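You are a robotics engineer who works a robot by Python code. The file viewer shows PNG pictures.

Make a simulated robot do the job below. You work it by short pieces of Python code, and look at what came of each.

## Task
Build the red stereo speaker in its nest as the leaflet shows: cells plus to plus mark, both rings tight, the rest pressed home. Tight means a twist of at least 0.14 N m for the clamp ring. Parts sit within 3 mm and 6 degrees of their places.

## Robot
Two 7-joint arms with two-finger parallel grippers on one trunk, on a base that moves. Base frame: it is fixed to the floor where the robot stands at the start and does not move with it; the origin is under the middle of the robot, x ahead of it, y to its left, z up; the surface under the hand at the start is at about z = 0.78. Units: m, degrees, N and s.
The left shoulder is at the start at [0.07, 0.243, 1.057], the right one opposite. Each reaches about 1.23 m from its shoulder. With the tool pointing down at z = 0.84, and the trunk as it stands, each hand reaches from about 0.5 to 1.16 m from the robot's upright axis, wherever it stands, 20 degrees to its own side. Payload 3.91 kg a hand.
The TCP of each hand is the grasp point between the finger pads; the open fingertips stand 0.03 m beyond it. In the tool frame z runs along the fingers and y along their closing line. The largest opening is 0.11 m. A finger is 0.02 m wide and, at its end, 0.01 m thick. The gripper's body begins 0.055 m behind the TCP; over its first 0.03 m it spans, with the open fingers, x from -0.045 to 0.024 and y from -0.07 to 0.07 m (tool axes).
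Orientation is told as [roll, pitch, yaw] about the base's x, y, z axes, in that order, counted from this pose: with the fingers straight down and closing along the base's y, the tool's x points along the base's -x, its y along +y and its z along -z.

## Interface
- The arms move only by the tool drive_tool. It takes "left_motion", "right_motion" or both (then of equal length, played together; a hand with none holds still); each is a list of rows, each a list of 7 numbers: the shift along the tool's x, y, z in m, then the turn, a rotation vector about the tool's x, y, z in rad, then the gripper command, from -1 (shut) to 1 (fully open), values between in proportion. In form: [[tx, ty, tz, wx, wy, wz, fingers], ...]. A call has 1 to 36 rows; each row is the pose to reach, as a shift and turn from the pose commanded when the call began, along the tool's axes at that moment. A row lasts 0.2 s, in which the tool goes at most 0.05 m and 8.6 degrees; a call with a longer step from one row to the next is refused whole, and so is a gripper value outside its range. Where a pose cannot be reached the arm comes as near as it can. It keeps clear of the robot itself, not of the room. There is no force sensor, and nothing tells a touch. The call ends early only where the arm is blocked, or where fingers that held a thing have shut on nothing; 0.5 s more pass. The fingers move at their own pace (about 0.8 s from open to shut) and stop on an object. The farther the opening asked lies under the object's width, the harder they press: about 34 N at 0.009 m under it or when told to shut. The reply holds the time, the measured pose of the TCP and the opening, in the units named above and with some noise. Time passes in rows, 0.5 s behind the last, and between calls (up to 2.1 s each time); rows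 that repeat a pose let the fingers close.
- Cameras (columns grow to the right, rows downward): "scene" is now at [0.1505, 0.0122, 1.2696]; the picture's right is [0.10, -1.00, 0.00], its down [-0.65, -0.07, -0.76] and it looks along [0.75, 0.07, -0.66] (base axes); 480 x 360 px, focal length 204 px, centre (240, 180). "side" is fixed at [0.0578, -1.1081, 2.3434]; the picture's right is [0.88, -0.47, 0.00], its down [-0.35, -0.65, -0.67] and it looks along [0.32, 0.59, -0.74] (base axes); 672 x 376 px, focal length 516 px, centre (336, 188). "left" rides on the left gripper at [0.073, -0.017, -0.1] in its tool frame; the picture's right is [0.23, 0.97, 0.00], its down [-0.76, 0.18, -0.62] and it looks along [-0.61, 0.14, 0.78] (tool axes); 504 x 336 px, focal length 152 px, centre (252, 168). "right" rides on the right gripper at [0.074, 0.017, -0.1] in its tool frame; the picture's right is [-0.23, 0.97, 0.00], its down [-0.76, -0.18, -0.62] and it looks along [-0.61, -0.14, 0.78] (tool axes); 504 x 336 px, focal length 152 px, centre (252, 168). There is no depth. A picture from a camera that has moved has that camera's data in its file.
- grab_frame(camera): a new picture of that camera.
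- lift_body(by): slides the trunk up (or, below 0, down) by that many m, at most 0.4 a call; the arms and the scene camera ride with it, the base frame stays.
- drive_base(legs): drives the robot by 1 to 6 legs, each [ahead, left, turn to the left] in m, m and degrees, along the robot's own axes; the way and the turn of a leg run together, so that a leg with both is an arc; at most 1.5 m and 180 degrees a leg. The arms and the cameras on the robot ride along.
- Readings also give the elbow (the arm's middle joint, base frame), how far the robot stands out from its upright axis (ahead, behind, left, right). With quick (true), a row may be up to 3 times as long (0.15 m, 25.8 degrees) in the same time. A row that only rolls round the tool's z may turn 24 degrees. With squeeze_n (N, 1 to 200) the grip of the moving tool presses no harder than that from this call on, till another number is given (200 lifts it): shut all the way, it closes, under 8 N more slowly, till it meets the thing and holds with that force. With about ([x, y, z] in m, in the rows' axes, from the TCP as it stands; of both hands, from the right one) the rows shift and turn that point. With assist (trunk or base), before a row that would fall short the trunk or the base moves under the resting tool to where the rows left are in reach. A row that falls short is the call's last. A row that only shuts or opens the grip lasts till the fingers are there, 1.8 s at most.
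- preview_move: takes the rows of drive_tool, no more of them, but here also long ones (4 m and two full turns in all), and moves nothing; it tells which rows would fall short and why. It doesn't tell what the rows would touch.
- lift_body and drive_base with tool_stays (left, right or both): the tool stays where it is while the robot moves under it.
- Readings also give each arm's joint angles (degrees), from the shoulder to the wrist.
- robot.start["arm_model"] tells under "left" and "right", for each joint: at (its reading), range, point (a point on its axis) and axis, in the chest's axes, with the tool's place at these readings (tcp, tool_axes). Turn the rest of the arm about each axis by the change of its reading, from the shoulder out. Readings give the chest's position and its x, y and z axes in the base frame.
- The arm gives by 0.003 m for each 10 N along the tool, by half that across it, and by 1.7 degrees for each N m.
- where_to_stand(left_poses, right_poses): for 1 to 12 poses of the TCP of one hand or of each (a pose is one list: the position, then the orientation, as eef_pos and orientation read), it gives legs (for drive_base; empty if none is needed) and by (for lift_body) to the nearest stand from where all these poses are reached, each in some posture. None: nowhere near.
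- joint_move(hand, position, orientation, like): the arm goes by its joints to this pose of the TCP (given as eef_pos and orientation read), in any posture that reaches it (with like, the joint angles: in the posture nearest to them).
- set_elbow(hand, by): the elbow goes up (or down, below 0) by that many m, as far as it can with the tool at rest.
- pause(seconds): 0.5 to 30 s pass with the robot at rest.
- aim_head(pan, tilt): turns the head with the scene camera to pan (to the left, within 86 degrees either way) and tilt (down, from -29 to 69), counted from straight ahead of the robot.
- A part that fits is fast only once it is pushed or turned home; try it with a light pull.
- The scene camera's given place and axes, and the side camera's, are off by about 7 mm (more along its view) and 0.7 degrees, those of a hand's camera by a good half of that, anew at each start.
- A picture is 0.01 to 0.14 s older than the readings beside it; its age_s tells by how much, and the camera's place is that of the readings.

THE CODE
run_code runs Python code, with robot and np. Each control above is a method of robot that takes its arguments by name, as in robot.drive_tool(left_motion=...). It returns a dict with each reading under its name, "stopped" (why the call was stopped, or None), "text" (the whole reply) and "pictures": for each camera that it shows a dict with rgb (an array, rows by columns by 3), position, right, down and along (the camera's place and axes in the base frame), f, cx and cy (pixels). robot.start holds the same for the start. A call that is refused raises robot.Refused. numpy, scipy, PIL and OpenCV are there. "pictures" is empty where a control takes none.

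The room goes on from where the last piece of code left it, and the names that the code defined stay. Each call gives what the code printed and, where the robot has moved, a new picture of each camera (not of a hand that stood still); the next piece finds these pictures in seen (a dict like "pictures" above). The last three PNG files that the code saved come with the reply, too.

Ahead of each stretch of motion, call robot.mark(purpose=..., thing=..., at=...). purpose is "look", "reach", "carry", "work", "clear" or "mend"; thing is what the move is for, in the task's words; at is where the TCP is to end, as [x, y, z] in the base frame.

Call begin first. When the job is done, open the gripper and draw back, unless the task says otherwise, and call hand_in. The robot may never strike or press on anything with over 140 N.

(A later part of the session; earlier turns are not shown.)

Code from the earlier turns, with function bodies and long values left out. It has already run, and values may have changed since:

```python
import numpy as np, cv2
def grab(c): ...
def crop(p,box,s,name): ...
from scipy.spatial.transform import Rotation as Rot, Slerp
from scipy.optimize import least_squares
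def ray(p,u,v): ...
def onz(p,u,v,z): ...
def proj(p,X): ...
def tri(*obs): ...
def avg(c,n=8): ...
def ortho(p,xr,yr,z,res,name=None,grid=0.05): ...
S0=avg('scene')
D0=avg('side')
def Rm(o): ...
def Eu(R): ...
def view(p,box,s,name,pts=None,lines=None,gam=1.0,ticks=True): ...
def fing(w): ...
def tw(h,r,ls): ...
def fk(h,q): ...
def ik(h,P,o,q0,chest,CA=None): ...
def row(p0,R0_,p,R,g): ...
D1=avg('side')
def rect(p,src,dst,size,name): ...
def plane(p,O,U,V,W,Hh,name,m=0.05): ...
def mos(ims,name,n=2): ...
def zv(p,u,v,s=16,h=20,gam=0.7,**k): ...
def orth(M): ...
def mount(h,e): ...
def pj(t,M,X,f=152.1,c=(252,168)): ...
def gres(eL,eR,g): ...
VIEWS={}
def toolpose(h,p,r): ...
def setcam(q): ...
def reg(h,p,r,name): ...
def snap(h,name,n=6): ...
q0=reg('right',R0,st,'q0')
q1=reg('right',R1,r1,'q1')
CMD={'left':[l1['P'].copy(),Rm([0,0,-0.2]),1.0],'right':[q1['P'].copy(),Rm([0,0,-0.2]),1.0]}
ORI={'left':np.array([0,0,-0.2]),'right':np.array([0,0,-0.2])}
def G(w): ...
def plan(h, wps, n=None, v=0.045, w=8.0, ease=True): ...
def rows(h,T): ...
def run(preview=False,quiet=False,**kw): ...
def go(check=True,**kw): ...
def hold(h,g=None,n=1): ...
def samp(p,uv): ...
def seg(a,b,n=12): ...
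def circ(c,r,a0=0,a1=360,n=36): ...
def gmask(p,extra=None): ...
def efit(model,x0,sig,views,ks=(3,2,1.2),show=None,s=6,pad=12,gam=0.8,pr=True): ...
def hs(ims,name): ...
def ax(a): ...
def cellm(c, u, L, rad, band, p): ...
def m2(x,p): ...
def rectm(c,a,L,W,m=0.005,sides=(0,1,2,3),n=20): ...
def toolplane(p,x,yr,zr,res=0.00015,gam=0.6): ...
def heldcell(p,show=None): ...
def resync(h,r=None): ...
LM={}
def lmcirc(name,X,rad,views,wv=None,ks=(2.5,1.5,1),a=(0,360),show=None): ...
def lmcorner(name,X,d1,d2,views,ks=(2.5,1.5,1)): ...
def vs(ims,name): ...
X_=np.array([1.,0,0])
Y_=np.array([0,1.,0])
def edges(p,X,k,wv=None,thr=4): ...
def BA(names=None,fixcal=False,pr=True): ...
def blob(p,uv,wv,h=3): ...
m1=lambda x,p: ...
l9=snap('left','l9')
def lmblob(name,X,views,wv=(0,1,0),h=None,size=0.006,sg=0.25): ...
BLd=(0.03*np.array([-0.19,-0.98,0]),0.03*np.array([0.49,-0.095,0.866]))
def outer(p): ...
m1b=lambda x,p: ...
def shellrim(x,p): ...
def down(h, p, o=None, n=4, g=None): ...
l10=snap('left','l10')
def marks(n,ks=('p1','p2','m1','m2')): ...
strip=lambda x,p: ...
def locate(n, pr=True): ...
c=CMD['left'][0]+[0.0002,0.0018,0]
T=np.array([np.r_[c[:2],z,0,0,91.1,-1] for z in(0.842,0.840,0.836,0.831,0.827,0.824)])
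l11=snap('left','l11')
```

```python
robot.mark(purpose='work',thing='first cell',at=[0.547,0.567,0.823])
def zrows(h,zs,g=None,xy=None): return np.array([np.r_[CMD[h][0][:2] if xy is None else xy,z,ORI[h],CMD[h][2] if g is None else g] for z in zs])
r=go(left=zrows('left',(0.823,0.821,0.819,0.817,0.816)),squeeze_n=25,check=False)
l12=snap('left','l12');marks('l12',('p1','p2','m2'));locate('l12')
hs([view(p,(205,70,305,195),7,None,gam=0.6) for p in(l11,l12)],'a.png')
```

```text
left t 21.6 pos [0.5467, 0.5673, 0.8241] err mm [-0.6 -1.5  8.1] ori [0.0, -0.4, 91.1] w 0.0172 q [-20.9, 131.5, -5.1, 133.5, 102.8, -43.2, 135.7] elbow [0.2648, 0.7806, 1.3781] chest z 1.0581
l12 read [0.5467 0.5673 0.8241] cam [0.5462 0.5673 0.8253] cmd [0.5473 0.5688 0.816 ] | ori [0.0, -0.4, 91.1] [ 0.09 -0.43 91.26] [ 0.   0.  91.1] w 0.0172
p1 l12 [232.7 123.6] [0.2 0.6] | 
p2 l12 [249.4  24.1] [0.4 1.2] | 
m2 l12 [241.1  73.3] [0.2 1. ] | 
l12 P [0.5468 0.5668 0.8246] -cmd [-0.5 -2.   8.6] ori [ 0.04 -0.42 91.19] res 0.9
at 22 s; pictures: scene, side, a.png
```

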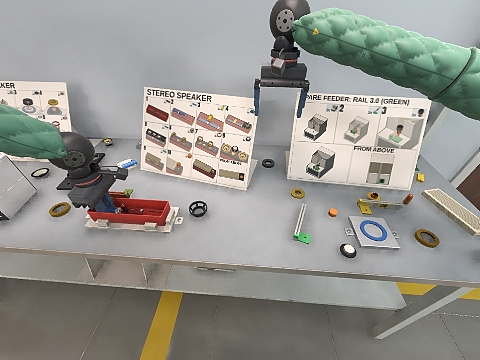

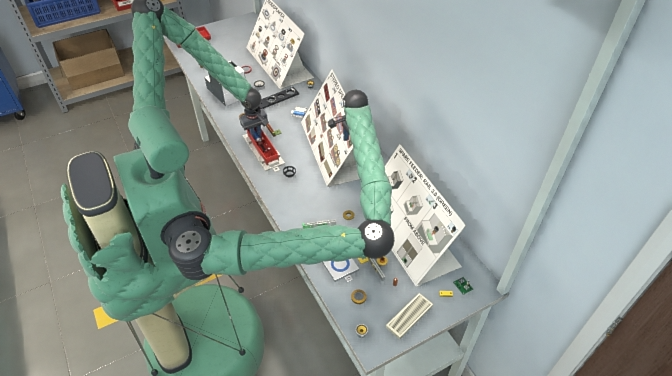

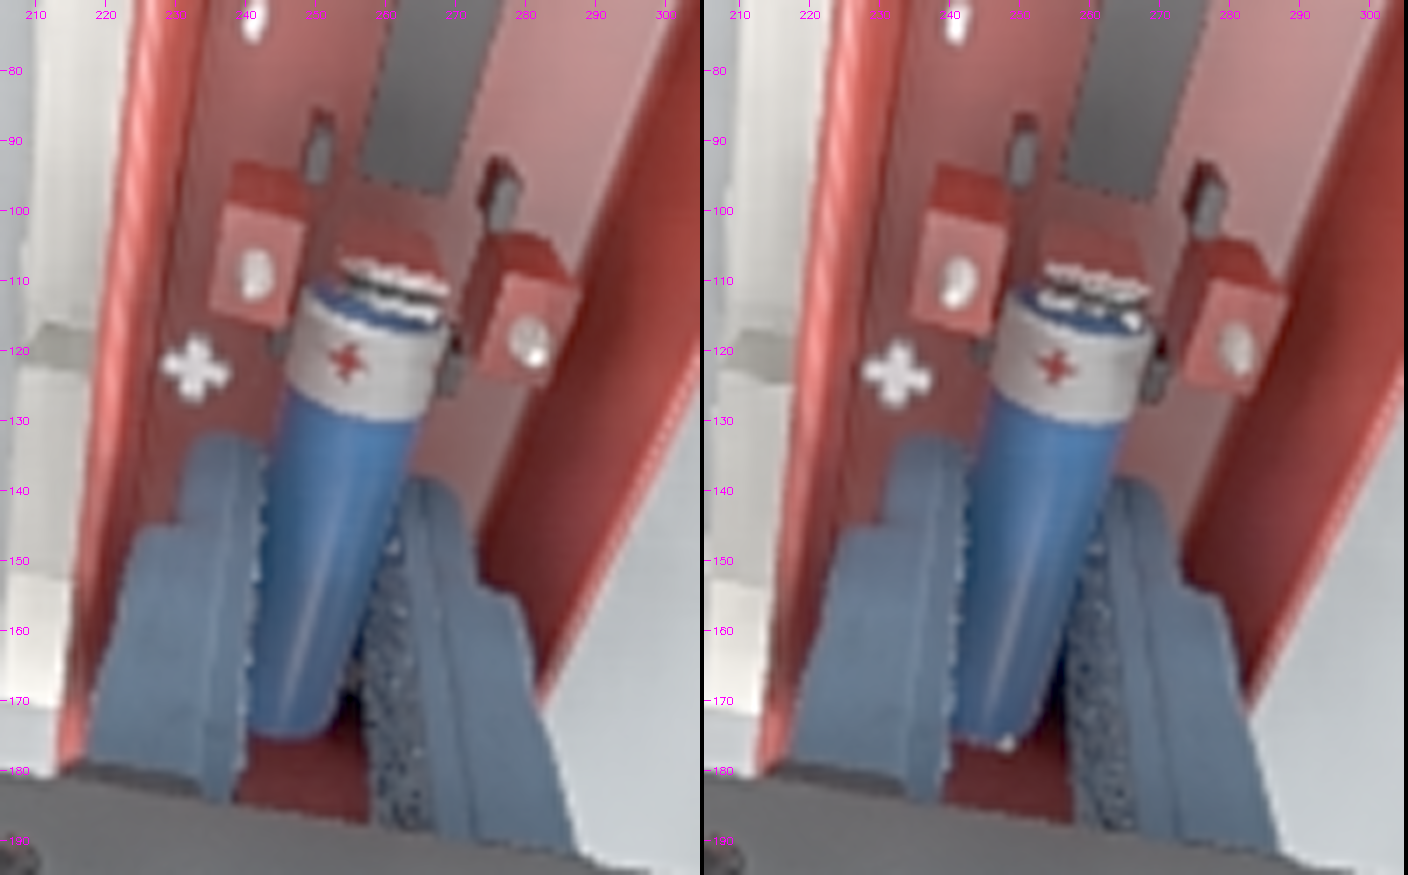

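```python
robot.mark(purpose='work',thing='first cell',at=[0.547,0.567,0.827])
r=go(left=zrows('left',(0.823,0.8265,0.8275,0.8275)),check=False)
l13=snap('left','l13');marks('l13',('p1','p2','m2'));locate('l13')
hs([view(p,(205,70,305,195),7,None,gam=0.6) for p in(l12,l13)],'a.png')
def shift(a,b,box):
    x0,y0,x1,y1=box;A=a['rgb'].mean(2).astype(np.float32);B=b['rgb'].mean(2).astype(np.float32)
    W=np.array([[1,0,x0],[0,1,y0]],np.float32)
    cc,W=cv2.findTransformECC(A[y0:y1,x0:x1].copy(),B,W,cv2.MOTION_TRANSLATION,(3,100,1e-5),None,1)
    return np.round(W[:,2]-[x0,y0],2)
for nm,b in(('cell',(249,118,262,134)),('post',(233,92,247,118)),('plus2',(238,10,262,40)),('tab',(125,95,180,140)),('nest',(205,112,215,130)),('rim',(310,60,335,85))):
    print(nm,shift(l11,l12,b),shift(l12,l13,b))
```

```text
left t 22.5 pos [0.5458, 0.5682, 0.8265] err mm [-1.5 -0.6 -1. ] ori [0.1, -0.3, 91.3] w 0.0171 q [-20.2, 131.4, -5.4, 133.8, 103.1, -43.5, 135.6] elbow [0.2593, 0.783, 1.3768] chest z 1.0575
l13 read [0.5458 0.5682 0.8265] cam [0.5463 0.5673 0.8266] cmd [0.5473 0.5688 0.8275] | ori [0.1, -0.3, 91.3] [ 0.16 -0.25 91.31] [ 0.   0.  91.1] w 0.0171
p1 l13 [232.6 123.4] [0.3 1.7] | 
p2 l13 [249.3  23.9] [0.5 1.6] | 
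m2 l13 [241.   73.1] [0.3 1.9] | 
l13 P [0.5466 0.5669 0.825 ] -cmd [-0.7 -1.9 -2.5] ori [ 0.13 -0.28 91.3 ] res 1.3
cell [0.56 0.68] [0.05 0.05]
post [-0.16  1.18] [0.13 0.11]
plus2 [-0.23 -0.4 ] [-0.14 -0.21]
tab [-0.88  0.78] [ 0.08 -1.23]
nest [-0.67  0.91] [-0.65 -1.55]
rim [1.08 1.08] [-0.01 -0.14]
at 23 s; pictures: scene, side, a.png
```

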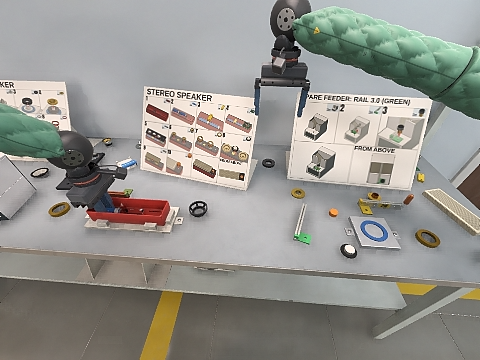

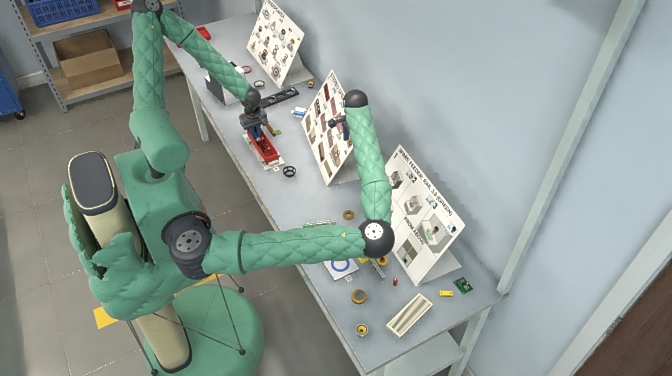

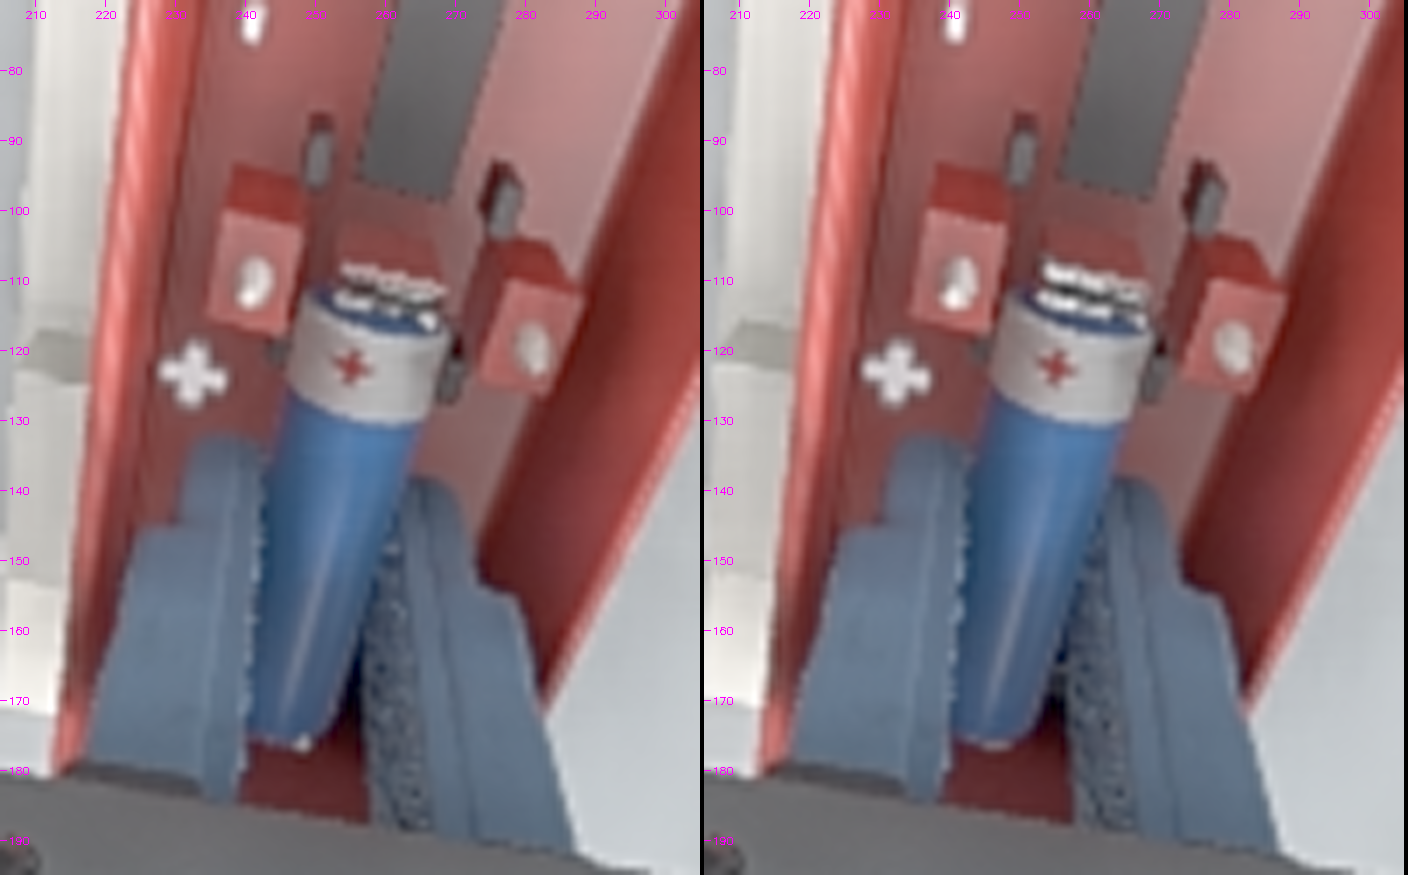

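```python
for k in LM:
    for n in('l12','l13'): LM[k]['o'].pop(n,None)
robot.mark(purpose='clear',thing='first cell',at=[0.547,0.567,0.87])
T=np.vstack([zrows('left',(0.8245,)),zrows('left',(0.8245,),G(0.021))])
r=go(left=T,check=False,squeeze_n=12)
assert r['left_width']>0.0195
robot.mark(purpose='reach',thing='second cell',at=[0.7824,0.6369,0.817])
c=CMD['left'][0]
T=plan('left',[(c+[0,0,0.03],None,None),(c+[0,0,0.048],None,None),([0.62,0.595,0.895],45,G(0.03)),([0.775,0.635,0.88],-40,None),([0.7824,0.6369,0.848],-43.2,None)])
r=go(left=T)
l14=snap('left','l14')
xA=efit(m1b,[0.7824,0.6369,0.7946,-43.2,0.064],[.005,.005,.005,3,.00001],[l14],show='a.png')
xA=efit(m1b,[0.7824,0.6369,0.7946,-43.2,0.064],[.005,.005,.0001,3,.001],[l14])
```

```text
left t 23.2 pos [0.5452, 0.5682, 0.8253] err mm [-2.1 -0.6  0.8] ori [0.2, -0.2, 91.3] w 0.021 q [-20.5, 131.3, -5.3, 133.7, 103.0, -43.5, 135.6] elbow [0.2629, 0.7816, 1.3783] chest z 1.0577
20 rows: every row is in reach
left t 27.7 pos [0.783, 0.6368, 0.8467] err mm [ 0.6 -0.1 -1.3] ori [-0.1, 0.2, -42.9] w 0.0299 q [-45.7, 124.4, 26.8, 100.8, 110.3, -63.3, -15.7] elbow [0.3535, 0.8088, 1.257] chest z 1.0575
l14 read [0.783  0.6368 0.8467] cam [0.7813 0.6365 0.8474] cmd [0.7824 0.6369 0.848 ] | ori [-0.1, 0.2, -42.9] [ -0.18   0.22 -43.06] [  0.    0.  -43.2] w 0.0299
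fit [  0.7822   0.6367   0.7948 -43.1467   0.064 ] 
 sd [0.0002 0.0001 0.0005 0.2486 0.    ] rms px 0.21 n 59
fit [  0.7824   0.6366   0.7946 -43.122    0.0642] 
 sd [0.0001 0.0001 0.0001 0.2494 0.0002] rms px 0.19 n 58
at 28 s; pictures: scene, left, side, a.png
```

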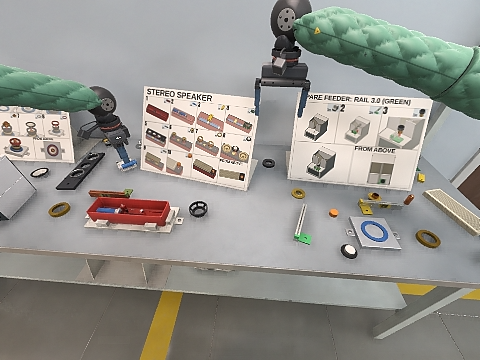

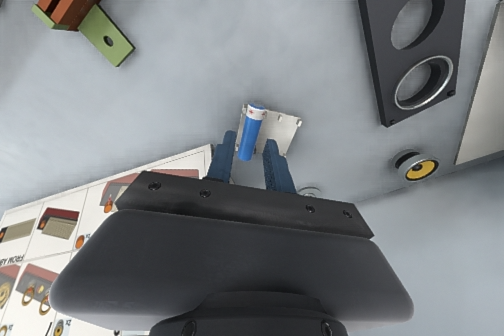

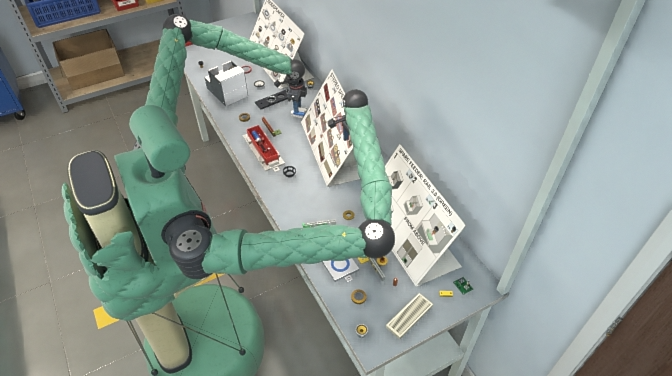

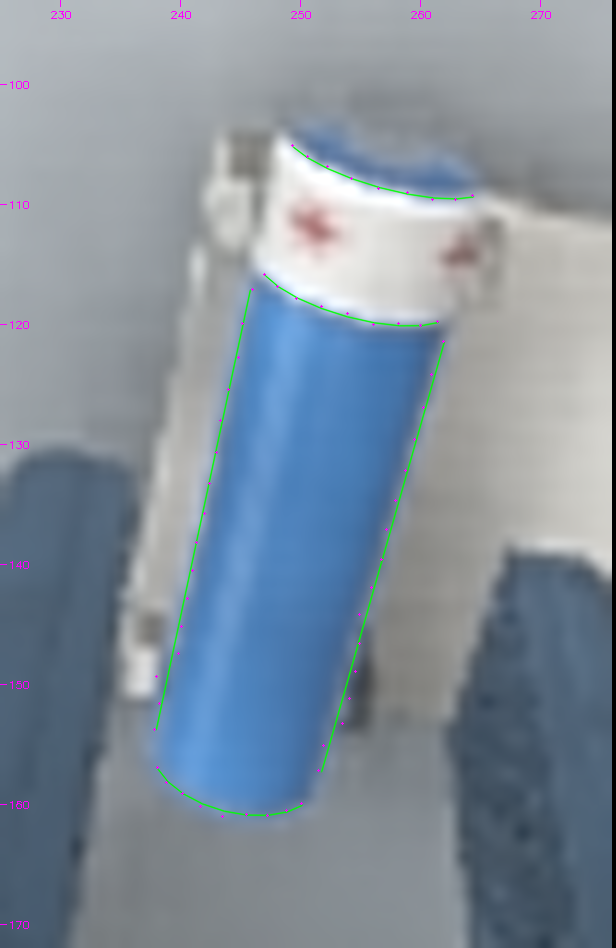

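```python
robot.mark(purpose='reach',thing='second cell',at=[0.7824,0.6367,0.817])
T=down('left',[0.7824,0.6367,0.8172],-43.2,n=3);T=np.vstack([T,T[-1:]]);T[-1,6]=-1
r=go(left=T,squeeze_n=12)
l15=snap('left','l15');hc=heldcell(l15)
assert 0.016<r['left_width']<0.019 and l15['P'][2]<0.8182
robot.mark(purpose='carry',thing='second cell',at=[0.548,0.494,0.824])
c=CMD['left'][0]
T=plan('left',[(c+[0,0,0.025],None,None),([0.72,0.615,0.875],-15,None),([0.56,0.50,0.888],84,None),([0.5485,0.495,0.872],91.0,None)])
T=np.vstack([T,[np.r_[0.5485,0.495,z,0,0,91,-1] for z in(0.86,0.85,0.845,0.844)]])
r=go(left=T)
l16=snap('left','l16');heldcell(l16);marks('l16',('p2','m2'))
locate('l16')
view(l16,(190,0,350,190),7,'a.png',gam=0.6)
```

```text
4 rows: every row is in reach
left t 30.2 pos [0.7809, 0.6361, 0.8165] err mm [-1.5 -0.6 -0.7] ori [-0.1, 0.1, -42.9] w 0.0177 q [-48.2, 124.6, 26.5, 100.7, 109.2, -60.6, -15.2] elbow [0.3631, 0.8048, 1.2478] chest z 1.0574
l15 read [0.7809 0.6361 0.8165] cam [0.7811 0.6372 0.8168] cmd [0.7824 0.6367 0.8172] | ori [-0.1, 0.1, -42.9] [ -0.08   0.12 -43.04] [  0.    0.  -43.2] w 0.0177
fit [-0.0005 -0.0007  0.0209  0.7083 -0.6414] 
 sd [0.0009 0.0002 0.0014 0.2817 1.043 ] rms px 0.14 n 29
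23 rows: every row is in reach
left t 35.0 pos [0.5467, 0.4947, 0.8437] err mm [-1.8 -0.3 -0.3] ori [0.4, 0.1, 90.7] w 0.0172 q [-25.4, 131.0, 7.2, 136.6, 102.2, -48.3, 145.1] elbow [0.2882, 0.7779, 1.3649] chest z 1.0575
l16 read [0.5467 0.4947 0.8437] cam [0.548  0.4954 0.844 ] cmd [0.5485 0.495  0.844 ] | ori [0.4, 0.1, 90.7] [ 0.42  0.04 90.69] [ 0.  0. 91.] w 0.0172
fit [-0.0001 -0.0001  0.0204 -0.2796 -0.0086] 
 sd [0.0009 0.0003 0.0014 0.2866 1.0565] rms px 0.14 n 28
p2 l16 [233.6 118.4] [0.3 0.7] | 
m2 l16 [229.6 141.7] [-0.   0.5] | 
l16 P [0.5476 0.4945 0.8437] -cmd [-0.9 -0.5 -0.3] ori [ 0.41  0.08 90.71] res 1.0
at 35 s; pictures: scene, left, side, a.png
```

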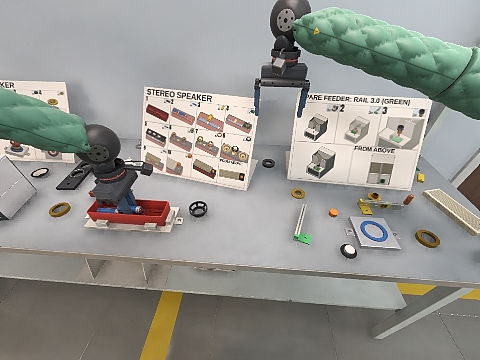

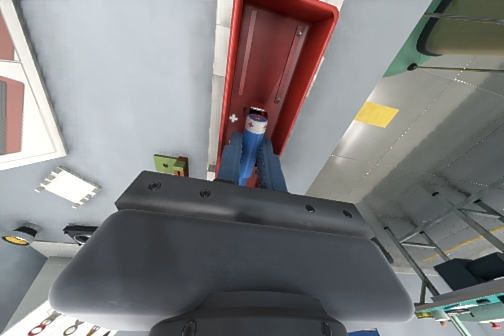

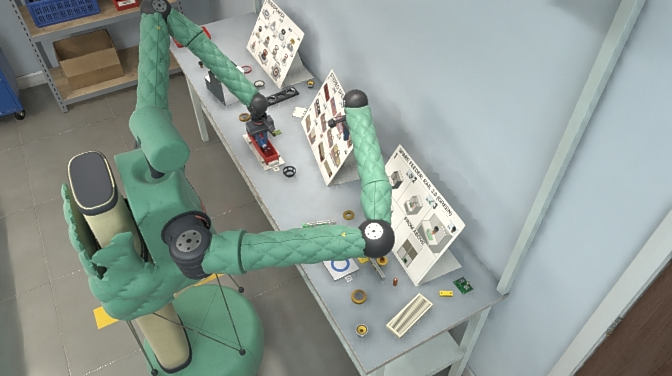

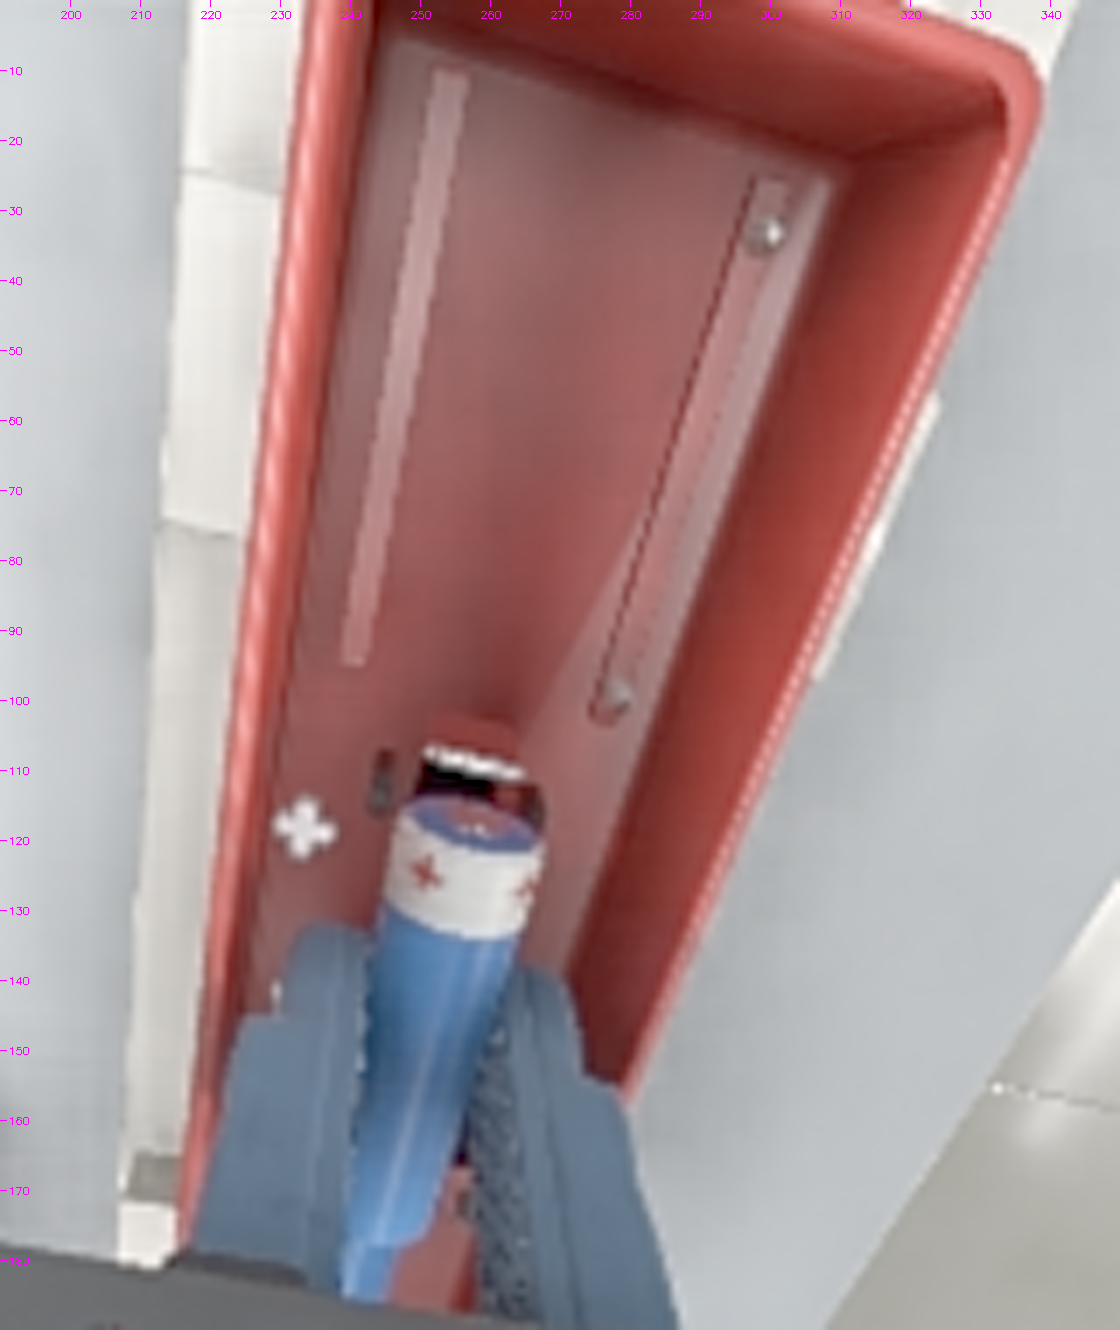

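```python
robot.mark(purpose='carry',thing='second cell',at=[0.548,0.493,0.825])
c=CMD['left'][0]+[0.0002,-0.0017,0]
T=np.array([np.r_[c[:2],z,-0.2,0,91.15,-1] for z in(0.842,0.840,0.836,0.831,0.827,0.824)])
r=go(left=T)
l17=snap('left','l17');marks('l17',('p2',));locate('l17')
print(shift(l16,l17,(247,121,260,137)))
hs([view(p,(205,70,305,195),7,None,gam=0.6) for p in(l16,l17)],'a.png')
```

```text
6 rows: every row is in reach
left t 36.5 pos [0.5475, 0.4913, 0.8267] err mm [-1.2 -2.   2.7] ori [-0.1, 0.0, 91.2] w 0.0174 q [-28.1, 131.6, 7.2, 136.6, 99.2, -46.2, 147.9] elbow [0.3049, 0.7746, 1.362] chest z 1.0575
l17 read [0.5475 0.4913 0.8267] cam [0.5475 0.4924 0.8256] cmd [0.5487 0.4933 0.824 ] | ori [-0.1, 0.0, 91.2] [-0.01  0.06 91.26] [-0.2   0.   91.15] w 0.0174
p2 l17 [232.2 126.9] [ 0.4 -0.4] | 
l17 P [0.5478 0.4922 0.8264] -cmd [-0.9 -1.1  2.4] ori [-0.06  0.03 91.23] res 0.2
[-0.3   0.15]
at 37 s; pictures: scene, left, side, a.png
```

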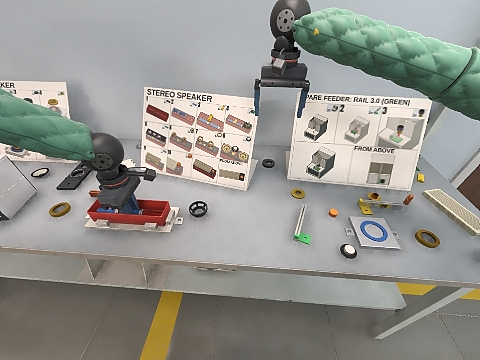

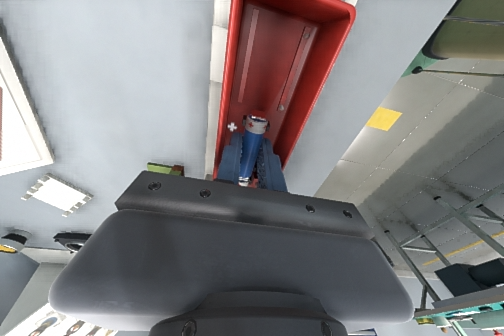

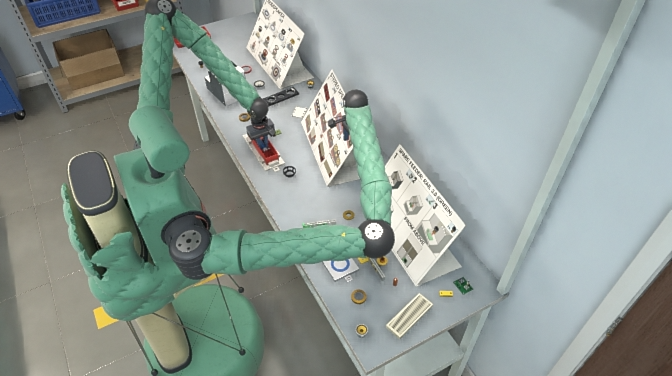

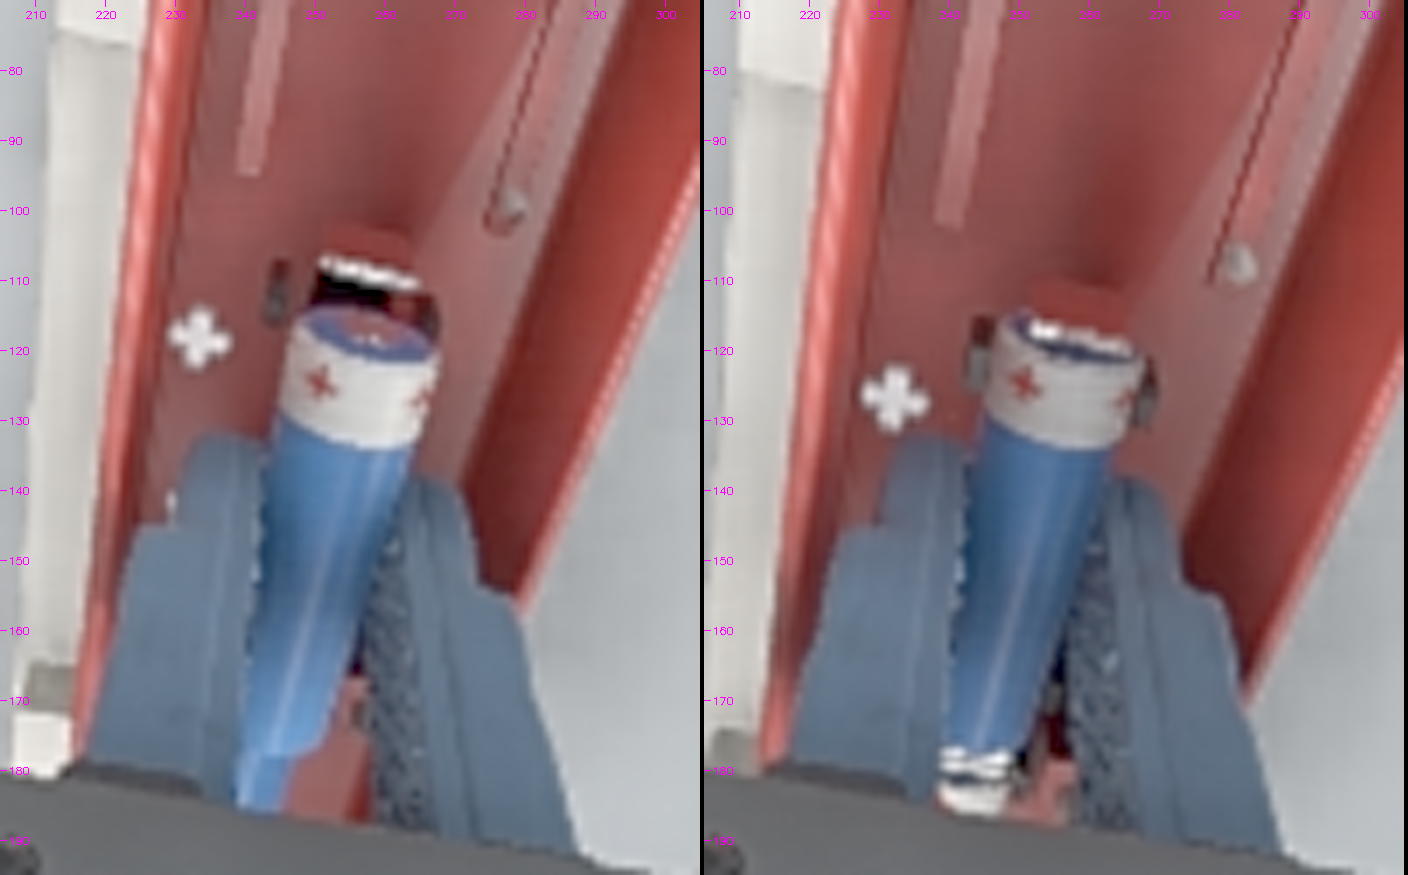

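```python
robot.mark(purpose='work',thing='second cell',at=[0.548,0.492,0.824])
r=go(left=zrows('left',(0.823,0.821,0.819,0.817,0.816)),squeeze_n=25,check=False)
l18=snap('left','l18')
r=go(left=zrows('left',(0.823,0.8265,0.8275)),check=False)
l19=snap('left','l19')
for nm,b in(('cell',(247,121,260,137)),('plus2',(226,120,239,132)),('peg',(276,100,290,116)),('nest',(205,70,222,90)),('leaf',(25,140,60,175)),('rim',(330,0,360,35))):
    print(nm,shift(l17,l18,b),shift(l18,l19,b))
mos([ortho(p,(0.51,0.585),(0.375,0.50),0.796,0.0001,None,0.01) for p in(l16,l17)],'a.png',1)
hs([ortho(p,(0.78,0.96),(-0.55,-0.38),0.785,0.0004,None,0.02) for p in(D0,D1,S0)],'b.png')
```

```text
left t 37.8 pos [0.5473, 0.491, 0.8245] err mm [-1.4 -2.3  8.5] ori [-0.2, -0.1, 91.2] w 0.0175 q [-28.4, 131.6, 7.2, 136.5, 98.8, -46.0, 148.0] elbow [0.3062, 0.773, 1.3588] chest z 1.0581
l18 read [0.5473 0.491  0.8245] cam [0.5471 0.4923 0.8238] cmd [0.5487 0.4933 0.816 ] | ori [-0.2, -0.1, 91.2] [-0.19  0.05 91.13] [-0.2   0.   91.15] w 0.0175
left t 38.8 pos [0.5483, 0.4915, 0.827] err mm [-0.4 -1.8 -0.5] ori [-0.1, 0.2, 91.2] w 0.0172 q [-27.8, 131.5, 7.3, 136.6, 99.6, -46.4, 147.6] elbow [0.3002, 0.7755, 1.3595] chest z 1.0565
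l19 read [0.5483 0.4915 0.827 ] cam [0.548  0.4921 0.8272] cmd [0.5487 0.4933 0.8275] | ori [-0.1, 0.2, 91.2] [-0.05  0.18 91.29] [-0.2   0.   91.15] w 0.0172
cell [-0.09  0.64] [0.08 0.12]
plus2 [-0.14  0.74] [-0.08 -0.03]
peg [0.24 0.58] [-0.04 -0.1 ]
nest [-0.73  0.7 ] [ 0.8  -1.04]
leaf [-0.61  0.77] [ 2.08 -0.96]
rim [ 1.31 -0.45] [-0.03 -0.12]
at 39 s; pictures: scene, side, a.png, b.png
```

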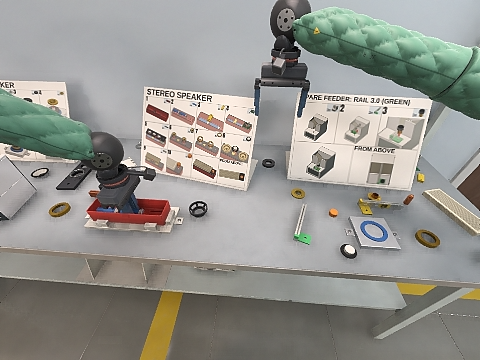

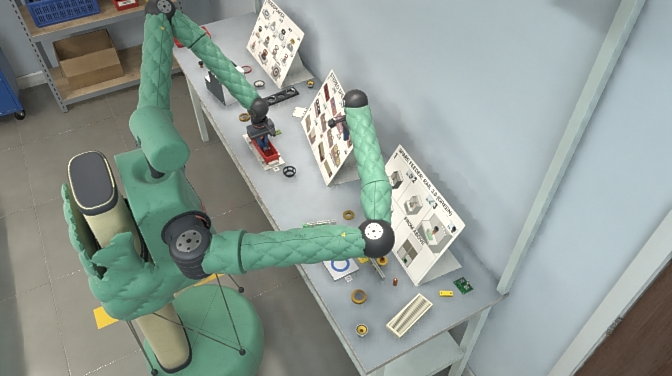

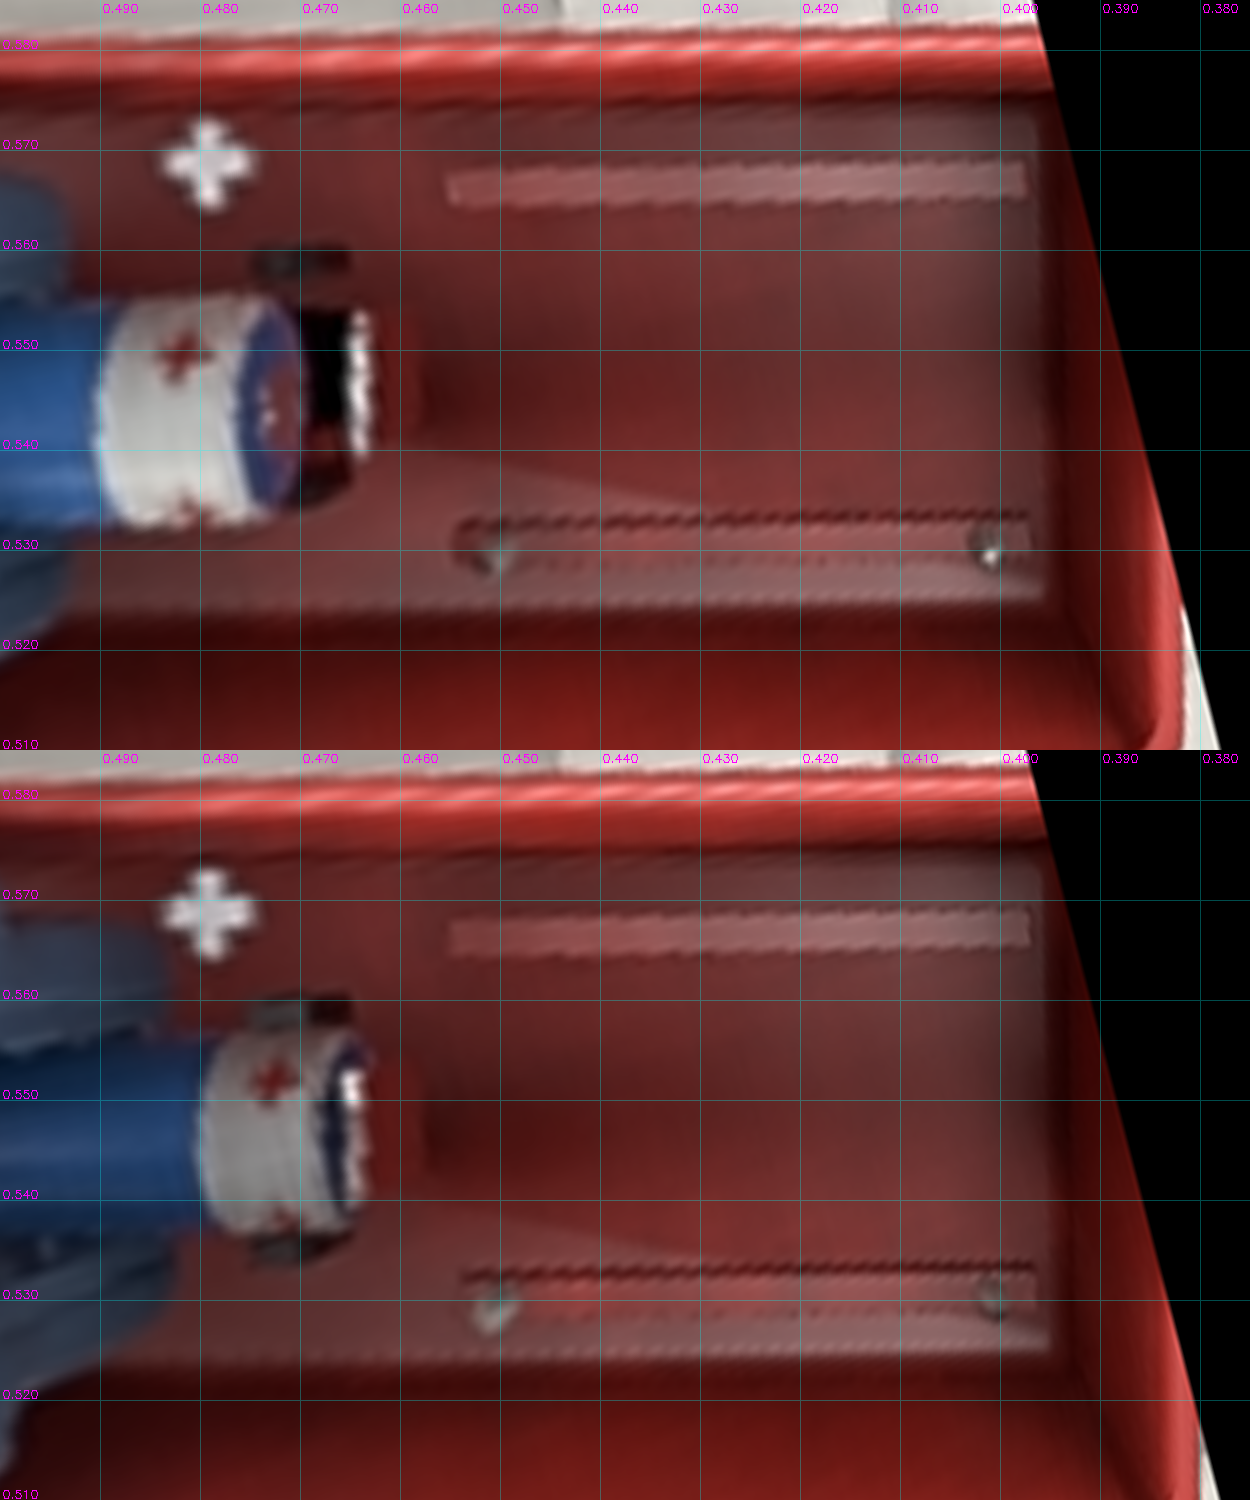

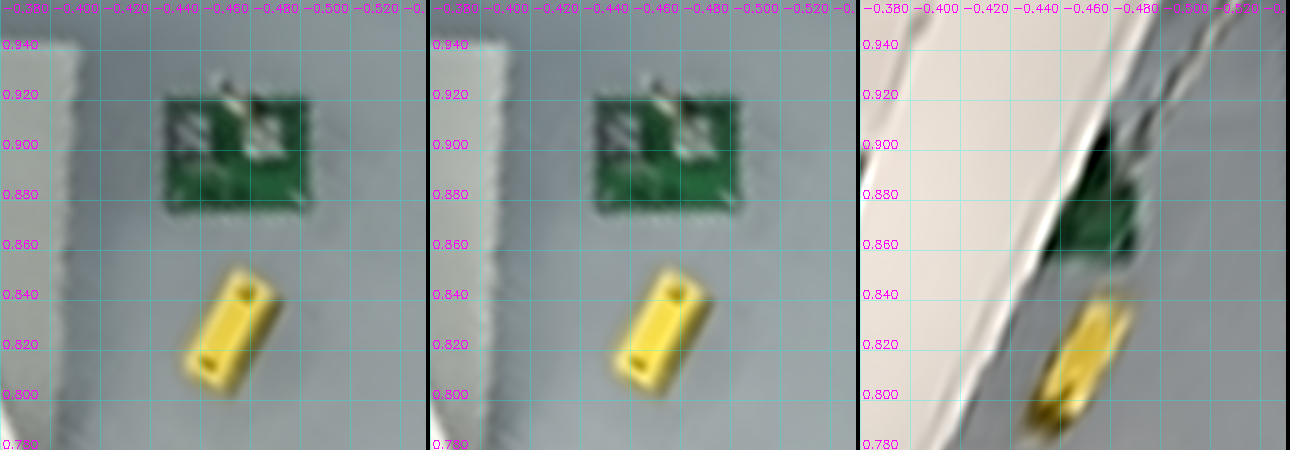

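```python
view(q1,(0,80,260,280),5,'a.png',gam=0.7)
def boxl(xr,yr,zr):
    o=[]
    for z in zr: o.append([[xr[0],yr[0],z],[xr[1],yr[0],z],[xr[1],yr[1],z],[xr[0],yr[1],z],[xr[0],yr[0],z]])
    for x in xr:
        for y in yr: o.append([[x,y,zr[0]],[x,y,zr[1]]])
    return o
S19=avg('scene')
BB=boxl((-0.045,0.024),(-0.058,0.058),(-0.055,-0.115))
def tv(p,ls): return [np.array(l)@p['R'].T+p['P'] for l in ls]
hs([view(S19,(60,120,170,220),7,None,lines=tv(l19,BB),gam=0.6),view(S19,(235,10,325,125),7,None,lines=tv(q1,BB),gam=0.6)],'b.png')
hs([toolplane(q1,0.023,(-0.085,0.085),(-0.12,-0.04),0.00025),toolplane(l9,0.023,(-0.085,0.085),(-0.14,-0.04),0.00025)],'c.png')
```

```text
at 39 s; pictures: a.png, b.png, c.png
```

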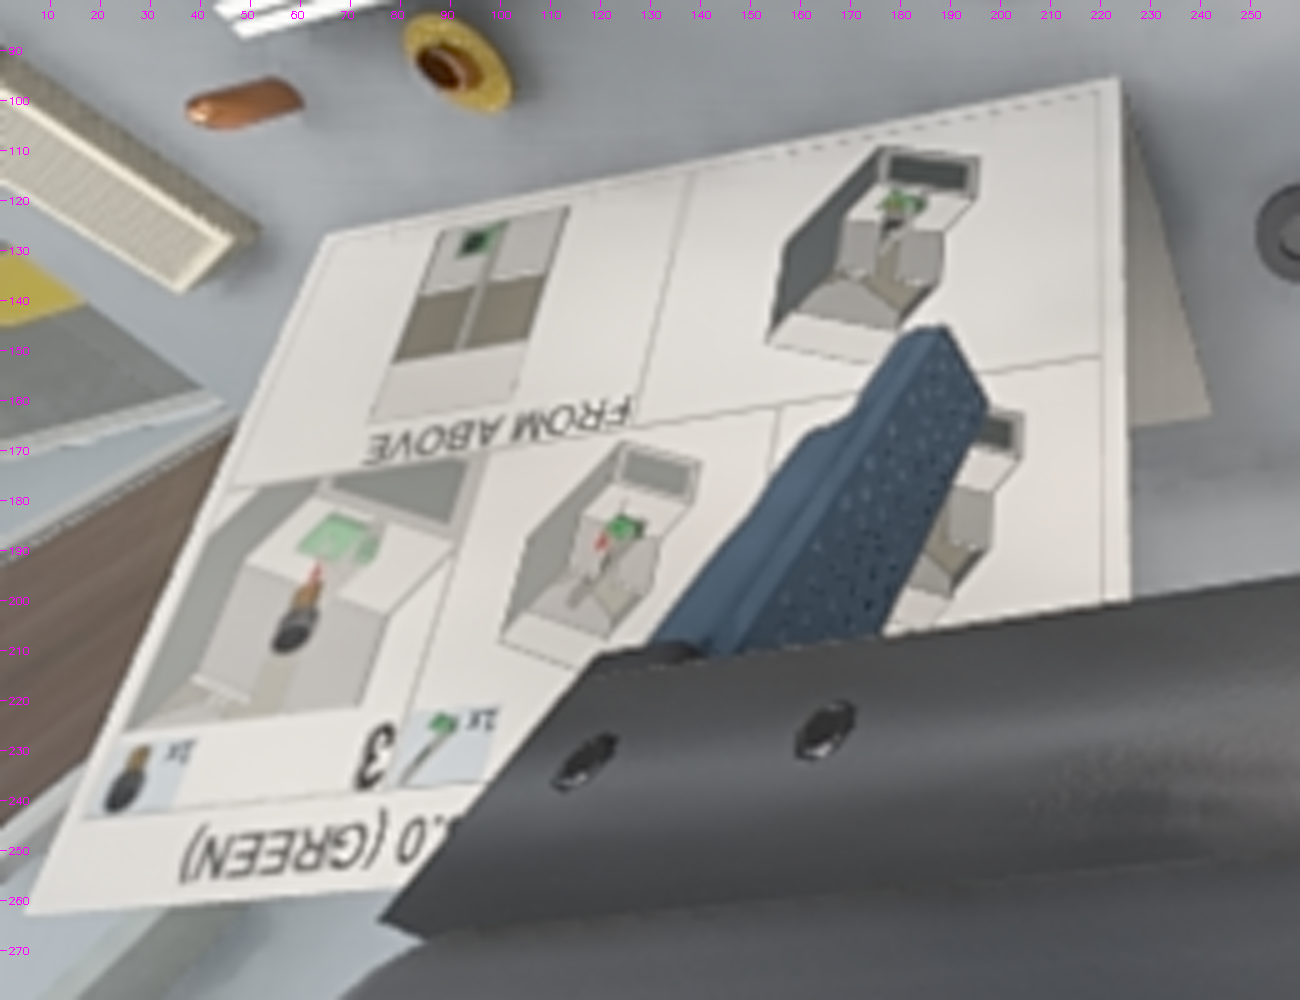

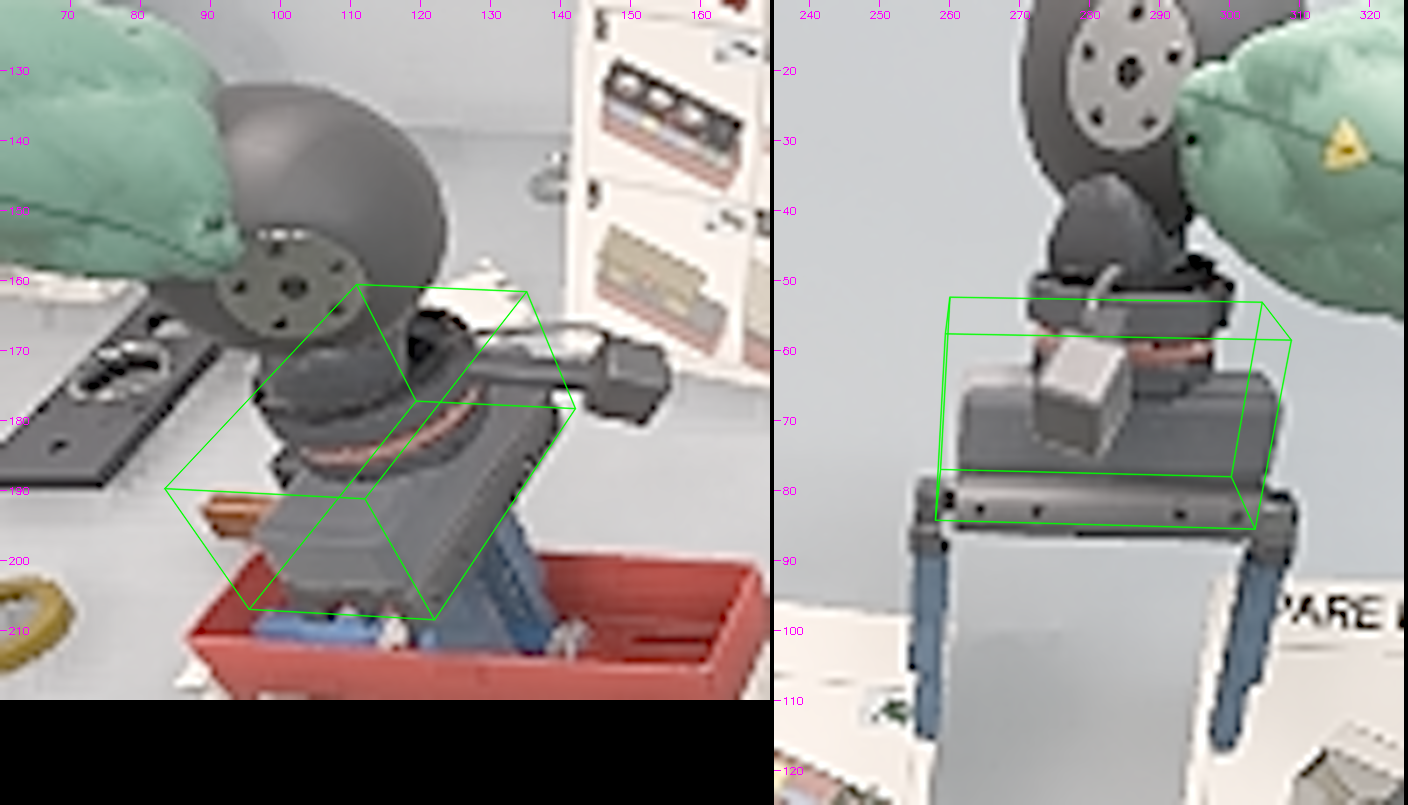

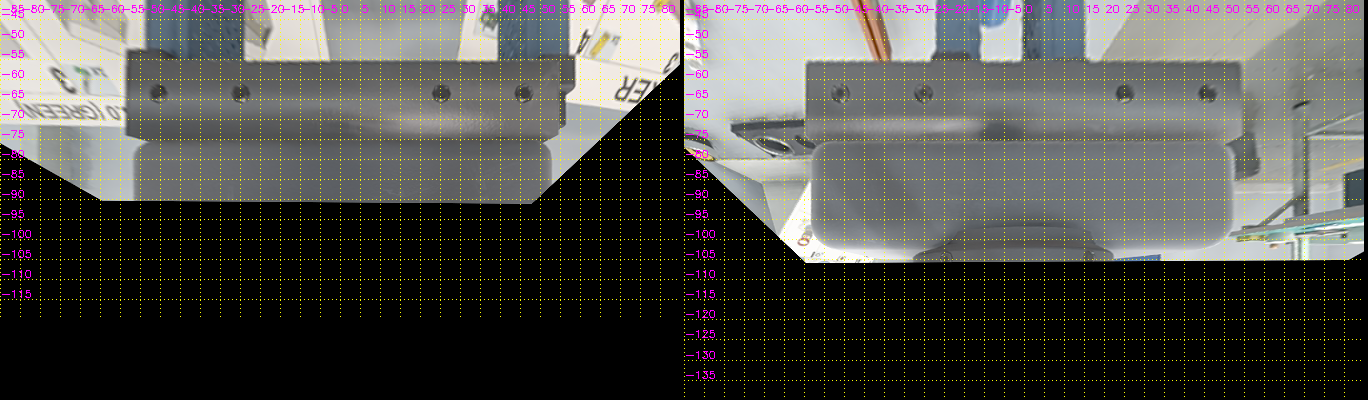

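```python
fBR=tri((q1,65.3,126.8),(q0,116.5,126.5));print(fBR,onz(q0,116.5,126.5,0.783),onz(q1,65.3,126.8,0.783),onz(q1,223.8,95.2,0.783),onz(q1,4.5,262.5,1.04))
robot.mark(purpose='clear',thing='second cell',at=[0.548,0.492,0.87])
T=np.vstack([zrows('left',(0.8245,)),zrows('left',(0.8245,),G(0.021))])
r=go(left=T,check=False,squeeze_n=12)
assert r['left_width']>0.0195
robot.mark(purpose='reach',thing='yellow cell strap',at=[0.825,-0.472,0.812])
c=CMD['left'][0]
TR_=plan('right',[([0.755,-0.25,1.04],-12,G(0.06)),([0.78,-0.475,0.97],-25,G(0.035)),([0.822,-0.488,0.862],-27,G(0.032))])
TL_=plan('left',[(c+[0,0,0.03],None,None),(c+[0,0,0.05],None,None),([0.60,0.58,0.90],70,G(0.04)),([0.73,0.77,0.90],10,G(0.078)),([0.745,0.795,0.88],5.5,None)],n=len(TR_))
r=go(left=TL_,right=TR_)
l20=snap('left','l20');q2=snap('right','q2');S20=avg('scene')
view(q2,(180,50,360,210),7,'a.png',gam=0.7)
view(l20,(180,20,360,210),7,'b.png',gam=0.6)
view(S20,(80,185,190,240),12,'c.png')
```

```text
(array([ 0.7497, -0.3905,  0.7874]), [array([-0.1, -0.3]), array([0.1, 0.3])]) [ 0.75   -0.3946  0.783 ] [ 0.7509 -0.397   0.783 ] [0.7705 0.0248 0.783 ] [ 0.9082 -0.4202  1.04  ]
left t 39.7 pos [0.5472, 0.4919, 0.8244] err mm [-1.5 -1.4 -0.1] ori [0.2, -0.3, 91.2] w 0.0212 q [-28.4, 131.8, 7.4, 136.5, 99.2, -46.3, 148.0] elbow [0.3072, 0.7709, 1.3615] chest z 1.0565
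18 rows: every row is in reach
left t 44.5 pos [0.7436, 0.7941, 0.8792] err mm [-1.4 -0.9 -0.8] ori [0.0, 0.2, 5.5] w 0.0779 q [-34.3, 115.1, 16.9, 94.4, 110.3, -69.5, 17.6] elbow [0.2666, 0.8599, 1.2363] chest z 1.0577
right t 44.5 pos [0.821, -0.4875, 0.8609] err mm [-1.   0.5 -1.1] ori [-0.3, 0.1, -27.0] w 0.032 q [87.6, 69.0, -86.8, 87.0, -91.2, 90.7, -135.3] elbow [0.3246, -0.6045, 1.0512] chest z 1.0577
l20 read [0.7436 0.7941 0.8792] cam [0.7438 0.7933 0.8782] cmd [0.745 0.795 0.88 ] | ori [0.0, 0.2, 5.5] [-0.02  0.36  5.49] [0.  0.  5.5] w 0.0779
q2 read [ 0.821  -0.4875  0.8609] cam [ 0.8205 -0.4875  0.8623] cmd [ 0.822 -0.488  0.862] | ori [-0.3, 0.1, -27.0] [ -0.34   0.06 -26.84] [  0.   0. -27.] w 0.032
at 45 s; pictures: scene, right, left, side, a.png, b.png, c.png
```

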